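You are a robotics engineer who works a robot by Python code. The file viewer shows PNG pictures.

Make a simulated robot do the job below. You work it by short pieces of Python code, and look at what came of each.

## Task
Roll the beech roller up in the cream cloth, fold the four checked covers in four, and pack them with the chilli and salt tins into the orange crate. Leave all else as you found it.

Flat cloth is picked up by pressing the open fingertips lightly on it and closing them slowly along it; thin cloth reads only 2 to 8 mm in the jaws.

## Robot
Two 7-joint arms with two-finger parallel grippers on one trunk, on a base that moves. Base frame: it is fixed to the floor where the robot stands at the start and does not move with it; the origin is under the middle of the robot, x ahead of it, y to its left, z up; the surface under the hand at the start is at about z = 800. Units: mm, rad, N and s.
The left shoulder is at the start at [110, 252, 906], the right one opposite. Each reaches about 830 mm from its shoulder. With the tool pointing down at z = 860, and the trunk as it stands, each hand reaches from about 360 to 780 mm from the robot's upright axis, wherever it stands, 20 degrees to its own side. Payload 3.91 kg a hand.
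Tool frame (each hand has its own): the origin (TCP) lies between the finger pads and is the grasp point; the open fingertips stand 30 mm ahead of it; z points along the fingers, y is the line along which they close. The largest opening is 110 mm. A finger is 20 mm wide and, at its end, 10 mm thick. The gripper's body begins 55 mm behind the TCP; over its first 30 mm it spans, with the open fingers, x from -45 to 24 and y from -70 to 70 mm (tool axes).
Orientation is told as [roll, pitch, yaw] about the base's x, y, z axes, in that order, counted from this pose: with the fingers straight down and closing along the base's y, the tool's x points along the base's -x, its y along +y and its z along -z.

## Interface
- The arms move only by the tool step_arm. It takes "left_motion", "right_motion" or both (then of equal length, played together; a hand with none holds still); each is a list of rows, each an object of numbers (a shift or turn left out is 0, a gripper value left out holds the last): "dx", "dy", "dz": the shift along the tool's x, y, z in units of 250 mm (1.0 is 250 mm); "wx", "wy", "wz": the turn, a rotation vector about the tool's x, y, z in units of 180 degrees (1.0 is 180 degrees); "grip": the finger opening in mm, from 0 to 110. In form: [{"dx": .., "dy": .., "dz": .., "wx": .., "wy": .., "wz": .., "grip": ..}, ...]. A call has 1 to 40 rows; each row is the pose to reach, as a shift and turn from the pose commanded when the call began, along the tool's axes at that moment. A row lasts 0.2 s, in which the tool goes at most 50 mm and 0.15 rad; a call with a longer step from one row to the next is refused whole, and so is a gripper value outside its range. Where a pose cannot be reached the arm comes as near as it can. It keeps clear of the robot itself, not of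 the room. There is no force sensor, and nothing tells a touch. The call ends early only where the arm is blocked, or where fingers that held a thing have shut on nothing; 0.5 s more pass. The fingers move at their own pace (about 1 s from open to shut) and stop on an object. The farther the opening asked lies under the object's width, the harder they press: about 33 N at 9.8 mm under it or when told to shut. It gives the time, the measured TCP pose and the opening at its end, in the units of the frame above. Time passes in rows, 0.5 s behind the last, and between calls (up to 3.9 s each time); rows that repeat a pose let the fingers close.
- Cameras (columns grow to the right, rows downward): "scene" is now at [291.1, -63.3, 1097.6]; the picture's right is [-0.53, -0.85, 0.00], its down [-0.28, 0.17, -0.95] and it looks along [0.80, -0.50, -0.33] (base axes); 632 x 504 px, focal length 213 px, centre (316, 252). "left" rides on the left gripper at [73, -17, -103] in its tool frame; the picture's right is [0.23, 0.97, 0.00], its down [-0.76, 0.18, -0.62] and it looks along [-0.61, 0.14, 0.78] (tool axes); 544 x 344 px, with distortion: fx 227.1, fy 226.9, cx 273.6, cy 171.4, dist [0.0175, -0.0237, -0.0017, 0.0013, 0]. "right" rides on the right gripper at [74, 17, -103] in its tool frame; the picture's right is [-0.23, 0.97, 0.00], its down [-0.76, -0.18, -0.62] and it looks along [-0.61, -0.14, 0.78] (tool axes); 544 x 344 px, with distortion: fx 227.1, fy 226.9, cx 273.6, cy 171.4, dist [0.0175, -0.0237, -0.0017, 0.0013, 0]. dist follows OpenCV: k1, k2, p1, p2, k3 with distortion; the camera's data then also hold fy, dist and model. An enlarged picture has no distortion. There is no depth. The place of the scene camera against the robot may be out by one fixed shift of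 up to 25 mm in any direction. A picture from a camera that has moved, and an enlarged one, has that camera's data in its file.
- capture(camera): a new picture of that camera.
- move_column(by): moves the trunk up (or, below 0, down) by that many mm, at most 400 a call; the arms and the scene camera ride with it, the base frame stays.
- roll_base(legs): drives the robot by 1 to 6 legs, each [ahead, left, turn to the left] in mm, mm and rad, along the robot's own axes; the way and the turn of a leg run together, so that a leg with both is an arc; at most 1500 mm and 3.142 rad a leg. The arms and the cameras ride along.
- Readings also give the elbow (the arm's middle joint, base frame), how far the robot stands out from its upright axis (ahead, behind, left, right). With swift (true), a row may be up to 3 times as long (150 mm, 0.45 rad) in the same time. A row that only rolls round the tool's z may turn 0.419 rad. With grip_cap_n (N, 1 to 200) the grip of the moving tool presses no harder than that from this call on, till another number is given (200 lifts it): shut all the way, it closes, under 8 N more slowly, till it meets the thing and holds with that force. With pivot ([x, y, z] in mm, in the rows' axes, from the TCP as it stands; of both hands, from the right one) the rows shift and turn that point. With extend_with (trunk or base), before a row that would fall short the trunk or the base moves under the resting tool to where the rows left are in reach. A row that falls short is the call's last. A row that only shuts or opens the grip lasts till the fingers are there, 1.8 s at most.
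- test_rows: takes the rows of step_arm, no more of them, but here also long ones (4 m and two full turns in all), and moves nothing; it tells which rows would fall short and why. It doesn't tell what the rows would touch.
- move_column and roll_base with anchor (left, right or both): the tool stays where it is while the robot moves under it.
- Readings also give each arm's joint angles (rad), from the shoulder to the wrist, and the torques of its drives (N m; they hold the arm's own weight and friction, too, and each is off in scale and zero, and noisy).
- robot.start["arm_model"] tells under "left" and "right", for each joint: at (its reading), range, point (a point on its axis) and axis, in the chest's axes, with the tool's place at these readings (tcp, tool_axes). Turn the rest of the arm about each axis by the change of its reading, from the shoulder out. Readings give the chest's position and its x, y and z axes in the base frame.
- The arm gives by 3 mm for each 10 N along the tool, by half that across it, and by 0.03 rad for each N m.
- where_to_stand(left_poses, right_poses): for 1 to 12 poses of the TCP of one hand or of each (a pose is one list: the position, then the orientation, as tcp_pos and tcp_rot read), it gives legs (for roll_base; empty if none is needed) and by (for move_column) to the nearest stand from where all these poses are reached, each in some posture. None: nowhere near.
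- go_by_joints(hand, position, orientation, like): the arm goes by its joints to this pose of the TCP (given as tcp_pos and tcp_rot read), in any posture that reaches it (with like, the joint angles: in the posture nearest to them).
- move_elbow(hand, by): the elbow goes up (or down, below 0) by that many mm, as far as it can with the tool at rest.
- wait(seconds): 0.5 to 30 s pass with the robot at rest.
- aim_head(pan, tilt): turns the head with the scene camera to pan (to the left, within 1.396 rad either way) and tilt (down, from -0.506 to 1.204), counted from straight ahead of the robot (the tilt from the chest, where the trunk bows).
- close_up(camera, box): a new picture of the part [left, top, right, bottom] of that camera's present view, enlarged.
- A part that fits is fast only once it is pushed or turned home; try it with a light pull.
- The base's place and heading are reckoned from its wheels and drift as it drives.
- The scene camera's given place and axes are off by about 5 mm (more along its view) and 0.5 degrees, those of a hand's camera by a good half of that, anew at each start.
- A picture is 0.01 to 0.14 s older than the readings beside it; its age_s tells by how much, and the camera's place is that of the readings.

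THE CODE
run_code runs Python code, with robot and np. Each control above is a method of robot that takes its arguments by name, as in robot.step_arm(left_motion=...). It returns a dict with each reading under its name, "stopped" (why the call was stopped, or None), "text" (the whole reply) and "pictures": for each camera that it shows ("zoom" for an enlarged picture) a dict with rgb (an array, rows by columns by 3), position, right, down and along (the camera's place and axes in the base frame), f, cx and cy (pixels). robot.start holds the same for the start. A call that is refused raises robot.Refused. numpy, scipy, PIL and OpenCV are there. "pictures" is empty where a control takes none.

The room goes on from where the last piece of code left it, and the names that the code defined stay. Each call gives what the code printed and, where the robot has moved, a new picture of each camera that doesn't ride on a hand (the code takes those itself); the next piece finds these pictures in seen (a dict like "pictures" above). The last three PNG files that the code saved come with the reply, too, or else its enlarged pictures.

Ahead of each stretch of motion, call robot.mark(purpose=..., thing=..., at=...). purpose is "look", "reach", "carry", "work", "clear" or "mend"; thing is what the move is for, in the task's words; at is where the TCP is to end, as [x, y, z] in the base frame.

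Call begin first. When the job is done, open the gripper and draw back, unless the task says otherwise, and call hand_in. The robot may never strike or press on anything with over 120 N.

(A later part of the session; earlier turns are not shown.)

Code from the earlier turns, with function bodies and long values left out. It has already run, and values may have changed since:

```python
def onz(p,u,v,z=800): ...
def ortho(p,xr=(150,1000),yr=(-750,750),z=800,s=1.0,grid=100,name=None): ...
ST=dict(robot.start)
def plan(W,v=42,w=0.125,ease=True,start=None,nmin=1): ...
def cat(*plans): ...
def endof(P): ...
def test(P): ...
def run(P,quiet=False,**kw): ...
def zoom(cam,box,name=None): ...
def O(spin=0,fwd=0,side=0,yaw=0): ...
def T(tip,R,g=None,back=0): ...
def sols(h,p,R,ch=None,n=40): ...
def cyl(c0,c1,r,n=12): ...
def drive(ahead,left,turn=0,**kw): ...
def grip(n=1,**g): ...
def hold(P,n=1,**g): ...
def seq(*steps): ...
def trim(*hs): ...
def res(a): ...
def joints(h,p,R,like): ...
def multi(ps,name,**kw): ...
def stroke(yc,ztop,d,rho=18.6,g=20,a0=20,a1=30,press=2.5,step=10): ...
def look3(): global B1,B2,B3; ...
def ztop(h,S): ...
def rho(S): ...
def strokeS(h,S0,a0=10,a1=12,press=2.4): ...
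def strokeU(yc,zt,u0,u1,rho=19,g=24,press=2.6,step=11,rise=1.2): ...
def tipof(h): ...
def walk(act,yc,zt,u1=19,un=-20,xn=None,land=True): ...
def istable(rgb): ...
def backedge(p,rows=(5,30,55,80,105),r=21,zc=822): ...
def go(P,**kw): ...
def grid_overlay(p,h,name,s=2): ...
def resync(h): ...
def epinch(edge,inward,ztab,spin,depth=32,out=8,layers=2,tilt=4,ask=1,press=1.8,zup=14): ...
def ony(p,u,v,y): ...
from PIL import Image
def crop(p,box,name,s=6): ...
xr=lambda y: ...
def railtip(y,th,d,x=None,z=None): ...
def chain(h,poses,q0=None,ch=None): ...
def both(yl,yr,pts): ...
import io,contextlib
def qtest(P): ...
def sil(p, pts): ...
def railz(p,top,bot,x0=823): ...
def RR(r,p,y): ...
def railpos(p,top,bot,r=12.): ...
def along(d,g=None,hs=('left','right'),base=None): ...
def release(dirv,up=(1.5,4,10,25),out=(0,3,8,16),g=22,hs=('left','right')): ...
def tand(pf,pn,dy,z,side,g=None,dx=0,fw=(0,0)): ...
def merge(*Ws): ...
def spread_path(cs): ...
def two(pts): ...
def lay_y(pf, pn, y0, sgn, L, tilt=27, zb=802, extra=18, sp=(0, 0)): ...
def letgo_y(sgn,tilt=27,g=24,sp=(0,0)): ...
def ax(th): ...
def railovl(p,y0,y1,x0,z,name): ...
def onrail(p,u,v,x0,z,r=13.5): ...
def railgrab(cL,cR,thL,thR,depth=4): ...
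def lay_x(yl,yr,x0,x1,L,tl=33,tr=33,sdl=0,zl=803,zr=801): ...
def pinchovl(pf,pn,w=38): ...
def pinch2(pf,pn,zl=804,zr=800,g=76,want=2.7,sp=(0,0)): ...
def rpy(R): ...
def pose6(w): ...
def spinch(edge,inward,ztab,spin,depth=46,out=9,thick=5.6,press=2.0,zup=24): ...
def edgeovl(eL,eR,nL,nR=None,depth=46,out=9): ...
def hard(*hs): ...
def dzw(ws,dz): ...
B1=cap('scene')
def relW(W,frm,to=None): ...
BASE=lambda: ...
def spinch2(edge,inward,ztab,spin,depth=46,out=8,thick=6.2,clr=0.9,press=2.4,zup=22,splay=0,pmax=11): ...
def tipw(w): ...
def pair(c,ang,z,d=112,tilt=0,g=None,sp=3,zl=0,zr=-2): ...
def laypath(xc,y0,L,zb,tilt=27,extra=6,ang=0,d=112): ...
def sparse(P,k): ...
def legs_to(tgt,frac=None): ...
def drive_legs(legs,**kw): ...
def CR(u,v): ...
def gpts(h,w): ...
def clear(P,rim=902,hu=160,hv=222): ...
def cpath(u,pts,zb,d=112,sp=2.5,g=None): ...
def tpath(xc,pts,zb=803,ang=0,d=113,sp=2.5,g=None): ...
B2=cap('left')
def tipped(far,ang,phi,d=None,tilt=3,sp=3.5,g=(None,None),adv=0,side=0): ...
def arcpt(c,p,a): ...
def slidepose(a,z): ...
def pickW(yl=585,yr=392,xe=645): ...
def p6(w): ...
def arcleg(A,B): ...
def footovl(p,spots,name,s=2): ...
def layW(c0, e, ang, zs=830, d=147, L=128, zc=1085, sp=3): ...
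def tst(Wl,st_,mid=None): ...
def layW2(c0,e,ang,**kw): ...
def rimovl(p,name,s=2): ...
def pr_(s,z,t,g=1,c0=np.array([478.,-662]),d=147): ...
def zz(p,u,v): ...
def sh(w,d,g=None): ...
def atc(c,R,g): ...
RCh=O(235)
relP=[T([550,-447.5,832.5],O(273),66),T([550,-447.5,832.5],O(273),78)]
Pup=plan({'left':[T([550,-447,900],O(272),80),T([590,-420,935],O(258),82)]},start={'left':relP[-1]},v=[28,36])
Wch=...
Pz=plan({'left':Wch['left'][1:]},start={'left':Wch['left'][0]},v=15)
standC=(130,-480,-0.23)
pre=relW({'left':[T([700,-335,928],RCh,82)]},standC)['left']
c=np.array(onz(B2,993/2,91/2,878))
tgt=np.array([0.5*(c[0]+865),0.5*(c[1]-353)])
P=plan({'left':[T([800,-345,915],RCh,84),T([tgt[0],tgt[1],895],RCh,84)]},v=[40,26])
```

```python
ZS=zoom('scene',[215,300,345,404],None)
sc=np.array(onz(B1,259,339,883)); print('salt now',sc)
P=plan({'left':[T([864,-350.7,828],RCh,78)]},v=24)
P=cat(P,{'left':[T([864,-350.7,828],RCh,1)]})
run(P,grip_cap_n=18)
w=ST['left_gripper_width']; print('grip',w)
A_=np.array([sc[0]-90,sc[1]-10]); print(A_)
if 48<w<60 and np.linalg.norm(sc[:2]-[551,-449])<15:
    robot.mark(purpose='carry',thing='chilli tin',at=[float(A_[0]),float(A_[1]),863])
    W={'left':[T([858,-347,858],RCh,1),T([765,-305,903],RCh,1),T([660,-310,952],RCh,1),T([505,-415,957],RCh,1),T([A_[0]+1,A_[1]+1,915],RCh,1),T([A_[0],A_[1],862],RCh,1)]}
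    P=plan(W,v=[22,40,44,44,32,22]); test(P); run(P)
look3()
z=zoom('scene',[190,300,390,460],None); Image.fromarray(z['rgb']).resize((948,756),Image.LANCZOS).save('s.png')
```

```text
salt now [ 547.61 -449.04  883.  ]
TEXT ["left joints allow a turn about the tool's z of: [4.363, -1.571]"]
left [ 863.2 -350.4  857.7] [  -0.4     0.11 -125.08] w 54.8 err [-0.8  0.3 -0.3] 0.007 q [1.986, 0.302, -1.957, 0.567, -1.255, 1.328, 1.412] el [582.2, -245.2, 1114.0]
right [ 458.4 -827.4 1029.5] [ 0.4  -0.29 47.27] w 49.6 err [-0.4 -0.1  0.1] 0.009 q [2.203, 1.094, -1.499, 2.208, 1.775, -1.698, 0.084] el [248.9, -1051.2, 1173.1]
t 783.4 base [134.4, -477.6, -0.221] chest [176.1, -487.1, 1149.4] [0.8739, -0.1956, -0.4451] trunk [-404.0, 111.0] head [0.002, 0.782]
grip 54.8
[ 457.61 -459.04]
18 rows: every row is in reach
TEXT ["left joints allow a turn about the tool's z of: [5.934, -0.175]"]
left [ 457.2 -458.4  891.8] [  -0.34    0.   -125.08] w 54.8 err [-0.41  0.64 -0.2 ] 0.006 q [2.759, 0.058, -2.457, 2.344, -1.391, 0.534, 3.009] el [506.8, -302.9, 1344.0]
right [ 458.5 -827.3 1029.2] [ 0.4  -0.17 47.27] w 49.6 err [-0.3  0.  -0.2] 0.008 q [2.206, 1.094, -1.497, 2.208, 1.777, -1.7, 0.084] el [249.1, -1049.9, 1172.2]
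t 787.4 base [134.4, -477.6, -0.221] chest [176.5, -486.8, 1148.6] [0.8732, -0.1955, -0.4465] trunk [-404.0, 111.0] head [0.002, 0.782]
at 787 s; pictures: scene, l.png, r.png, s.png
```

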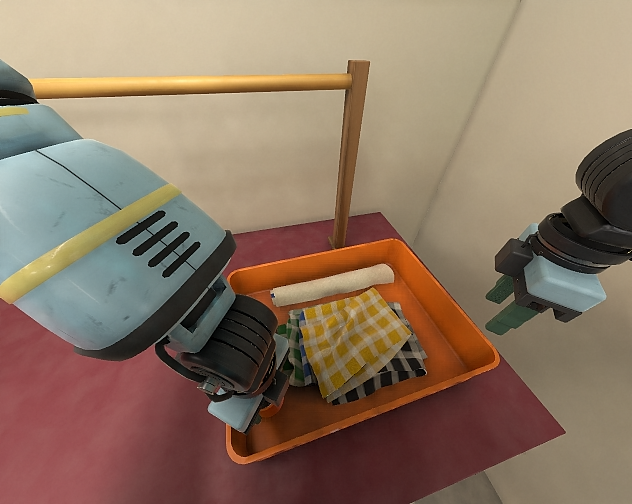

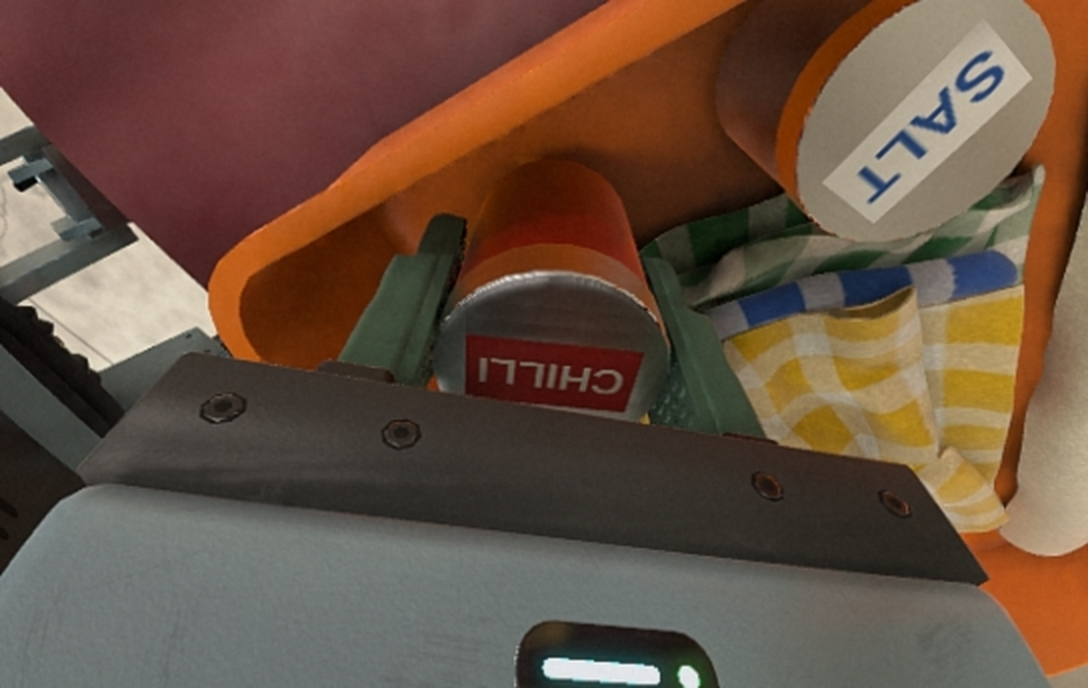

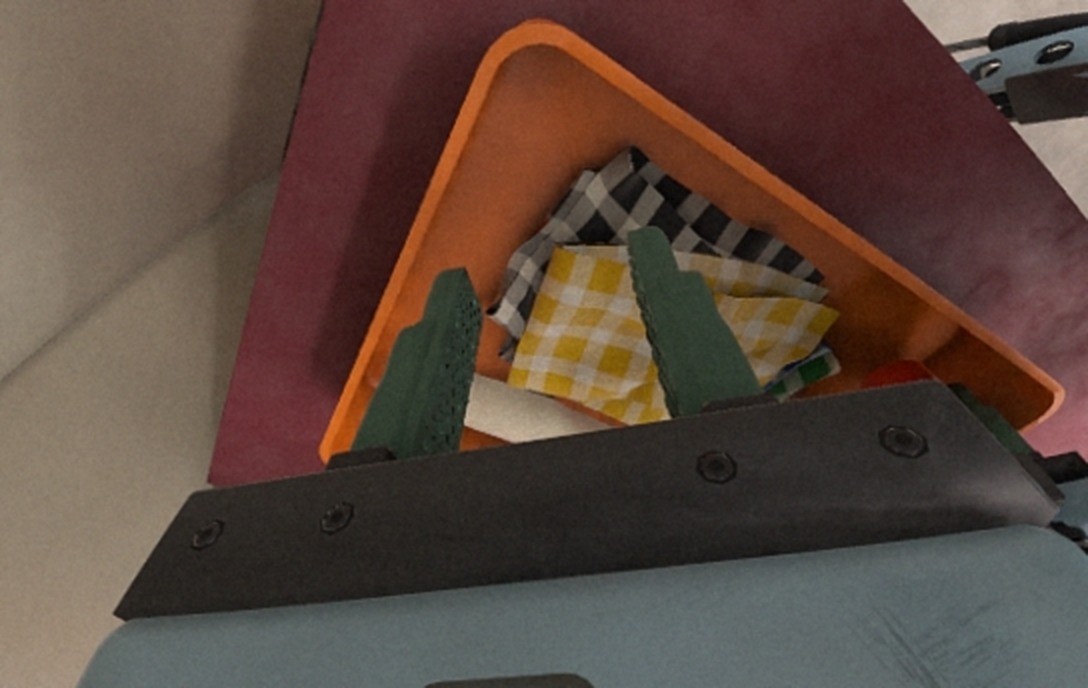

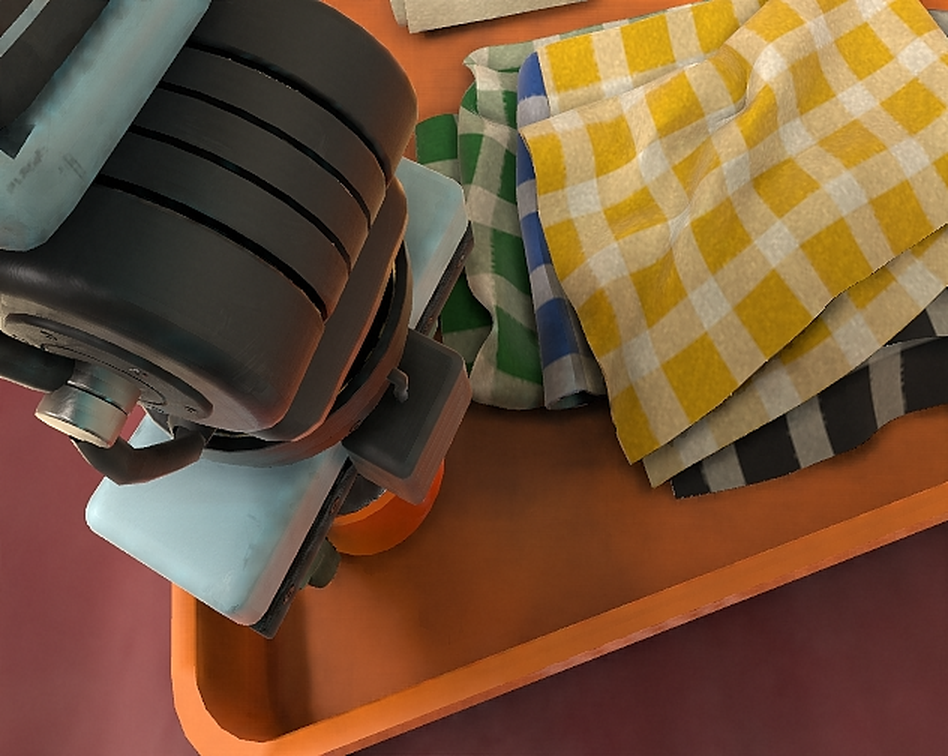

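```python
RC2=O(228)
P=plan({'left':[T([455,-463,842],O(230),1),T([455,-463,833],RC2,1)]},v=[14,5])
Pr=cat({'left':[T([455,-463,833],RC2,65)]},plan({'left':[T([455,-463,895],RC2,66),T([465,-440,950],O(220),70),T([470,-300,990],O(205),70)]},start={'left':T([455,-463,833],RC2,65)},v=[24,34,42]))
print(clear(Pr)); test(cat(P,Pr)); run(P)
look3()
```

```text
{'left': 8.1}
16 rows: left hand would fall short: row 15, 16 (row 15: joint 4 at its end (1 is at the shoulder); short by 31.0 mm and 0.052 rad; the last pose is in reach with the trunk moved by -100.0 mm; with extend_with the robot looks for a place from which the rows are in reach)
TEXT ["left joints allow a turn about the tool's z of: [5.934, 0.0]"]
left [ 454.  -462.2  863.6] [  -0.29    0.11 -132.01] w 54.8 err [-1.   0.8  0.6] 0.005 q [2.735, -0.075, -2.534, 2.318, -1.485, 0.41, 3.009] el [501.0, -345.1, 1334.8]
right [ 458.5 -827.3 1029.6] [ 0.4  -0.29 47.27] w 49.6 err [-0.3  0.   0.2] 0.009 q [2.204, 1.094, -1.497, 2.208, 1.775, -1.698, 0.084] el [248.9, -1050.8, 1173.2]
t 788.8 base [134.4, -477.6, -0.221] chest [176.3, -487.1, 1149.2] [0.8736, -0.1956, -0.4456] trunk [-404.0, 111.0] head [0.002, 0.782]
at 789 s; pictures: scene, l.png, r.png
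```

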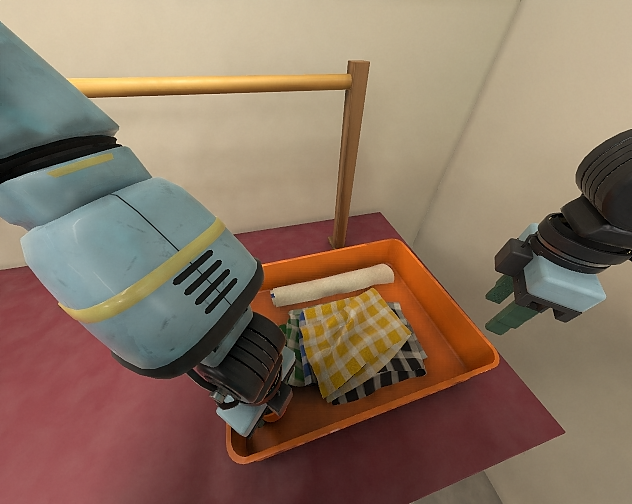

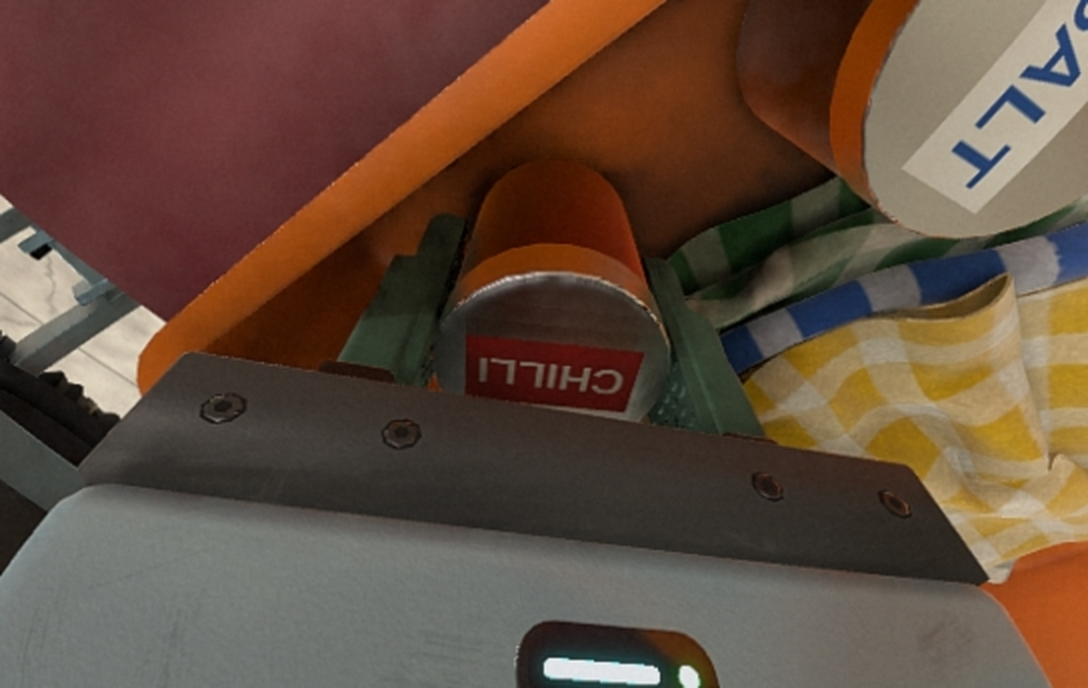

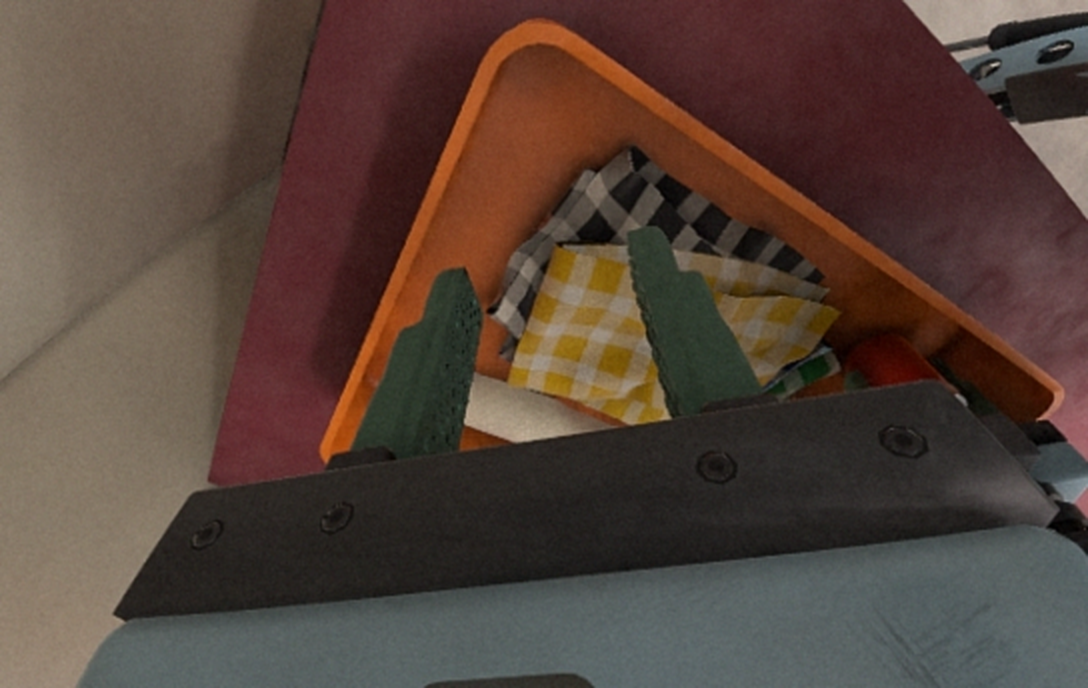

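```python
robot.mark(purpose='clear',thing='chilli tin',at=[570,-240,1010])
Pr=cat({'left':[T([455,-463,832.7],RC2,66)]},plan({'left':[T([455,-463,895],RC2,67),T([485,-430,950],O(222),70),T([570,-240,980],O(210),70)]},start={'left':T([455,-463,832.7],RC2,66)},v=[24,34,44]))
print(clear(Pr))
with contextlib.redirect_stdout(io.StringIO()) as f: test(Pr)
print(f.getvalue())
if 'every row' in f.getvalue(): run(Pr)
look3()
ZF=zoom('scene',[215,230,510,465],None); Image.fromarray(ZF['rgb']).resize((1264,1008),Image.LANCZOS).save('s.png')
```

```text
{'left': 7.7}
13 rows: every row is in reach

TEXT ["left joints allow a turn about the tool's z of: [4.712, -1.222]"]
left [ 569.9 -239.5 1010.7] [  -0.4    -0.17 -150.23] w 68.8 err [-0.1  0.5  0.7] 0.009 q [2.611, 1.265, -2.004, 2.26, -1.361, 1.567, 1.696] el [426.0, 32.0, 1198.0]
right [ 458.4 -827.5 1029.6] [ 0.4  -0.29 47.27] w 49.6 err [-0.4 -0.2  0.2] 0.009 q [2.204, 1.094, -1.497, 2.208, 1.777, -1.698, 0.084] el [248.9, -1050.8, 1173.2]
t 792.0 base [134.4, -477.7, -0.221] chest [176.3, -487.2, 1149.0] [0.8734, -0.1956, -0.4459] trunk [-404.0, 111.0] head [0.002, 0.782]
at 792 s; pictures: scene, l.png, r.png, s.png
```

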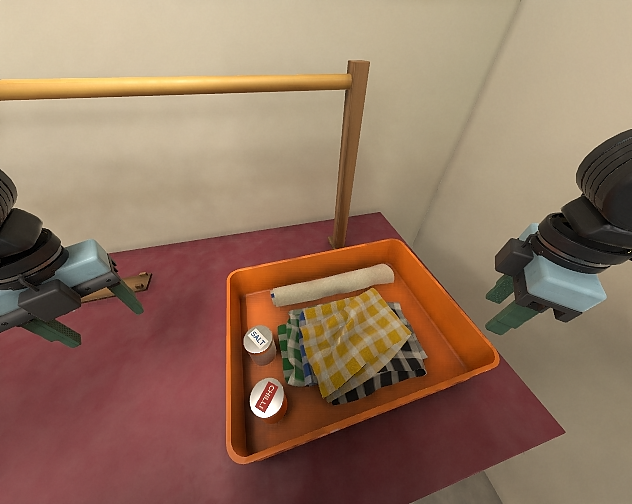

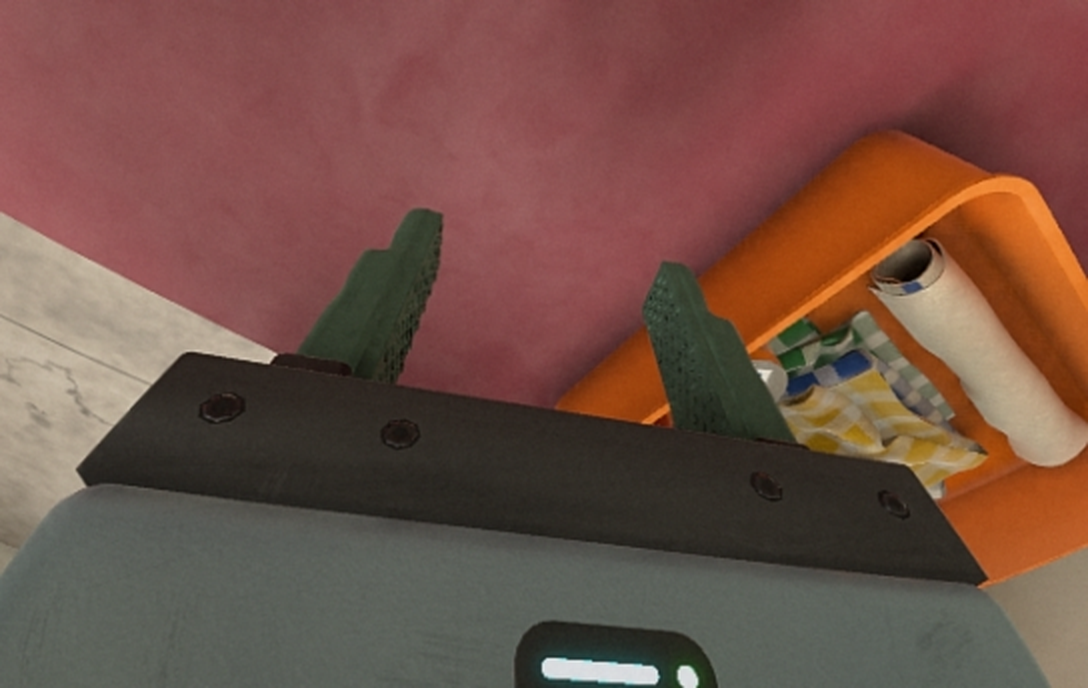

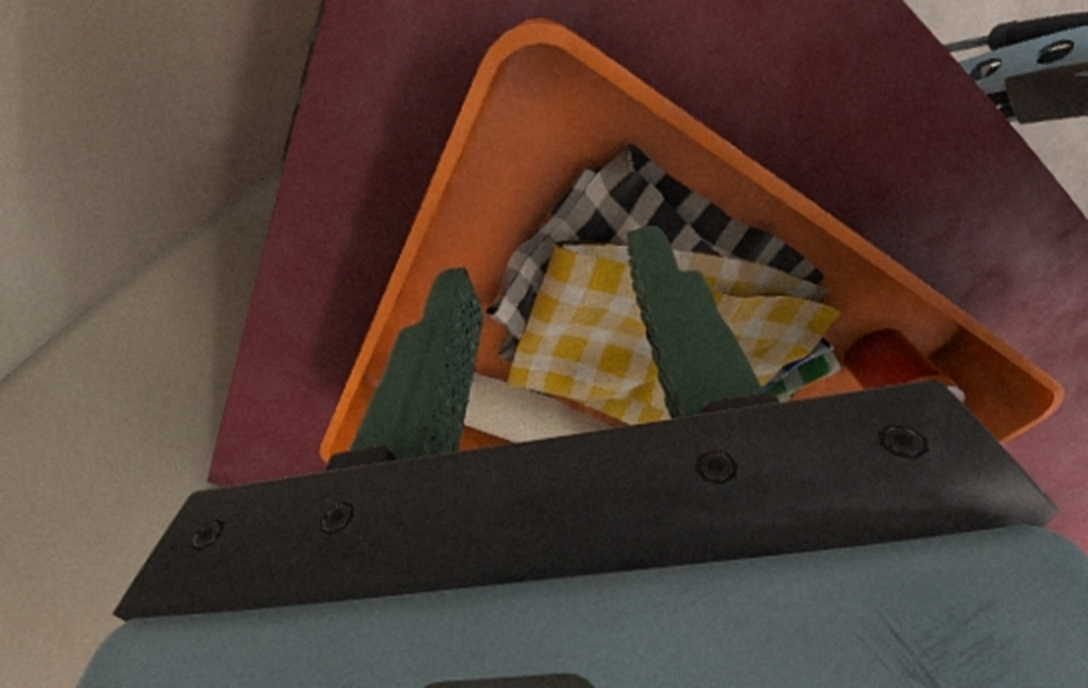

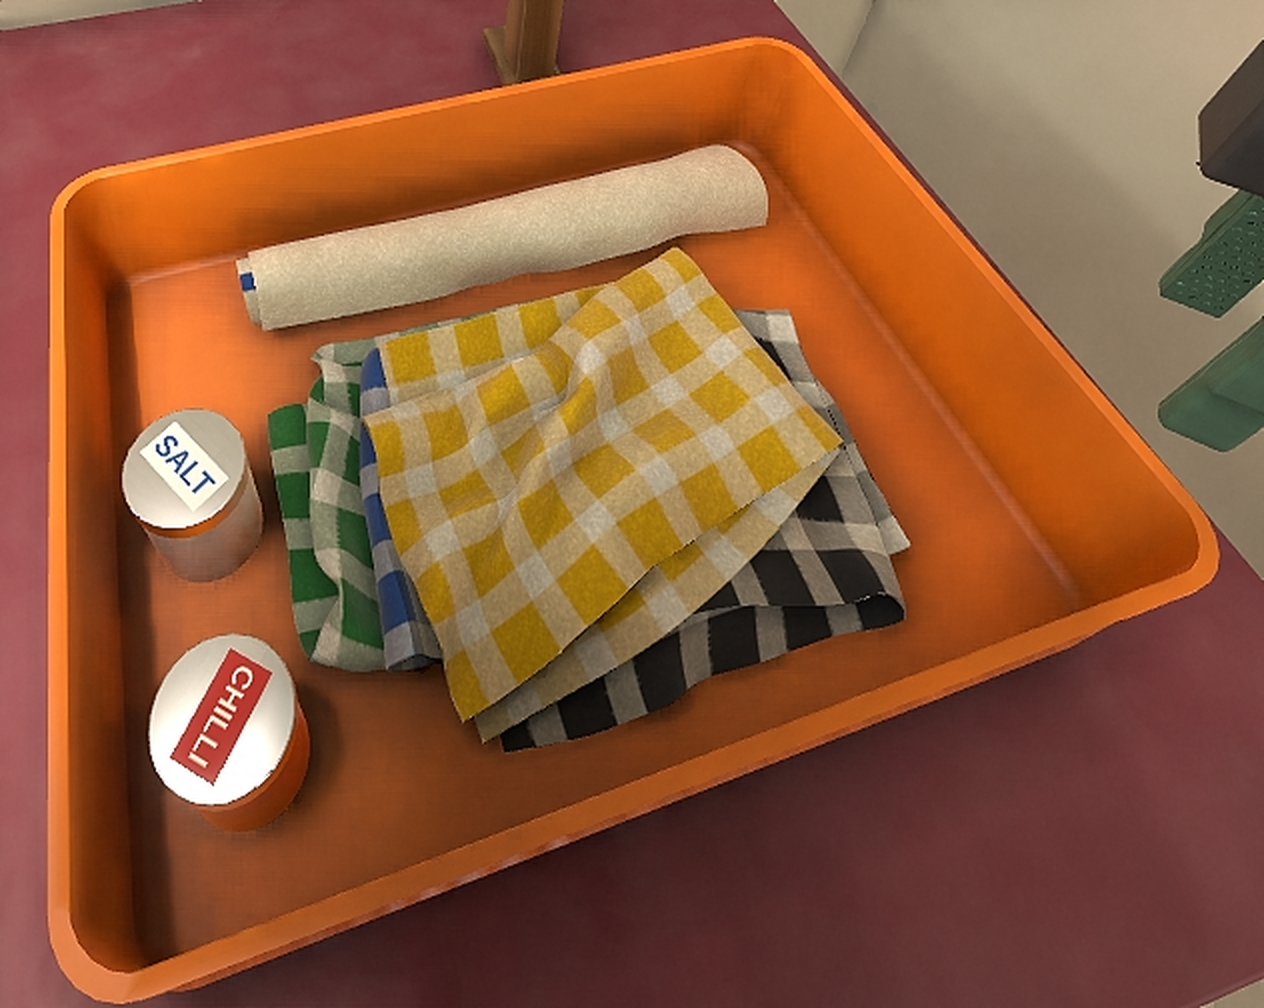

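```python
z=zoom('left',[410,90,544,240],None); Image.fromarray(z['rgb']).resize((z['rgb'].shape[1]*2,z['rgb'].shape[0]*2),Image.LANCZOS).save('zl.png')
z=zoom('scene',[215,230,510,465],None); rimovl(z,'s.png',1.5)
z=zoom('scene',[30,220,230,380],'c.png')
print(ST['left_gripper_width'],ST['right_gripper_width'],tipof('left'),tipof('right'))
```

```text
68.8 49.6 [ 570. -240.  980.] [ 458.8 -827.3  999.4]
at 792 s; pictures: zl.png, s.png, c.png
```

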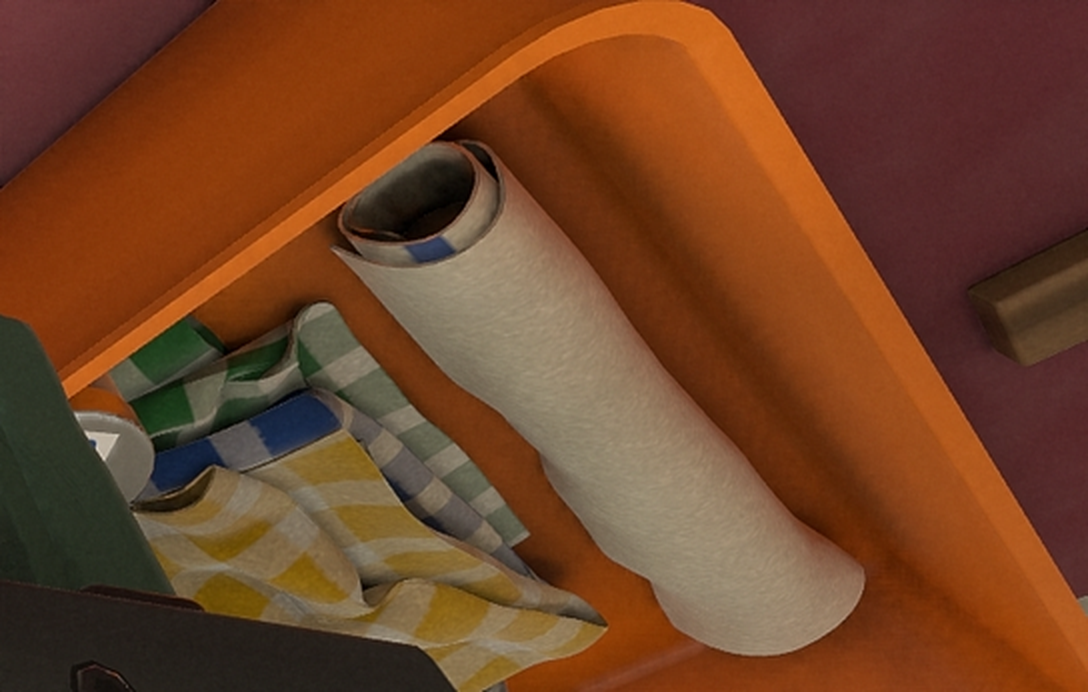

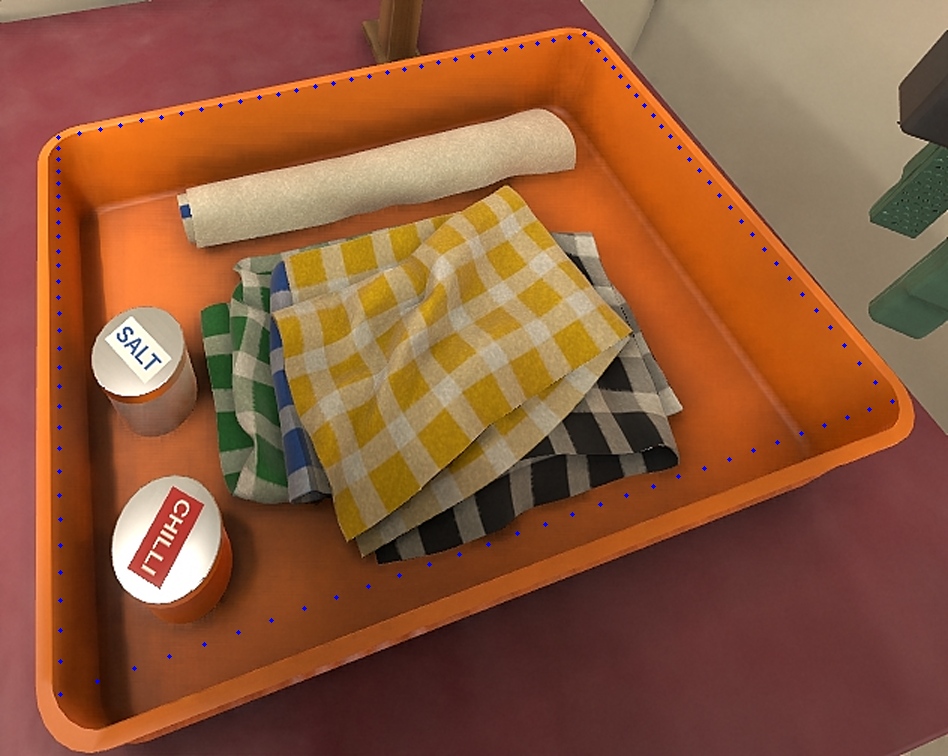

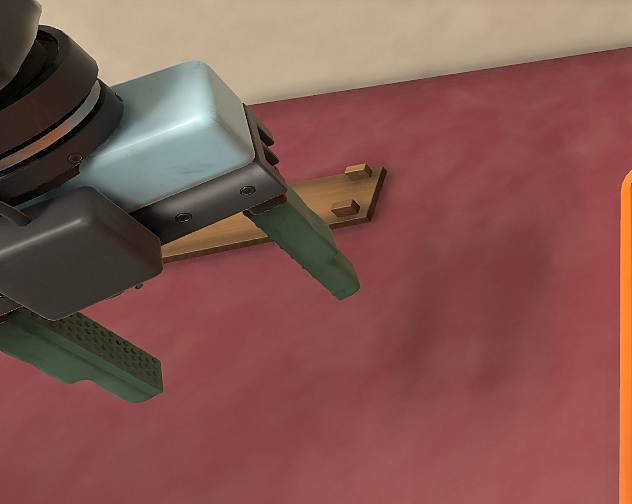

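Request:
hand_in()

```text
Handed in.
```

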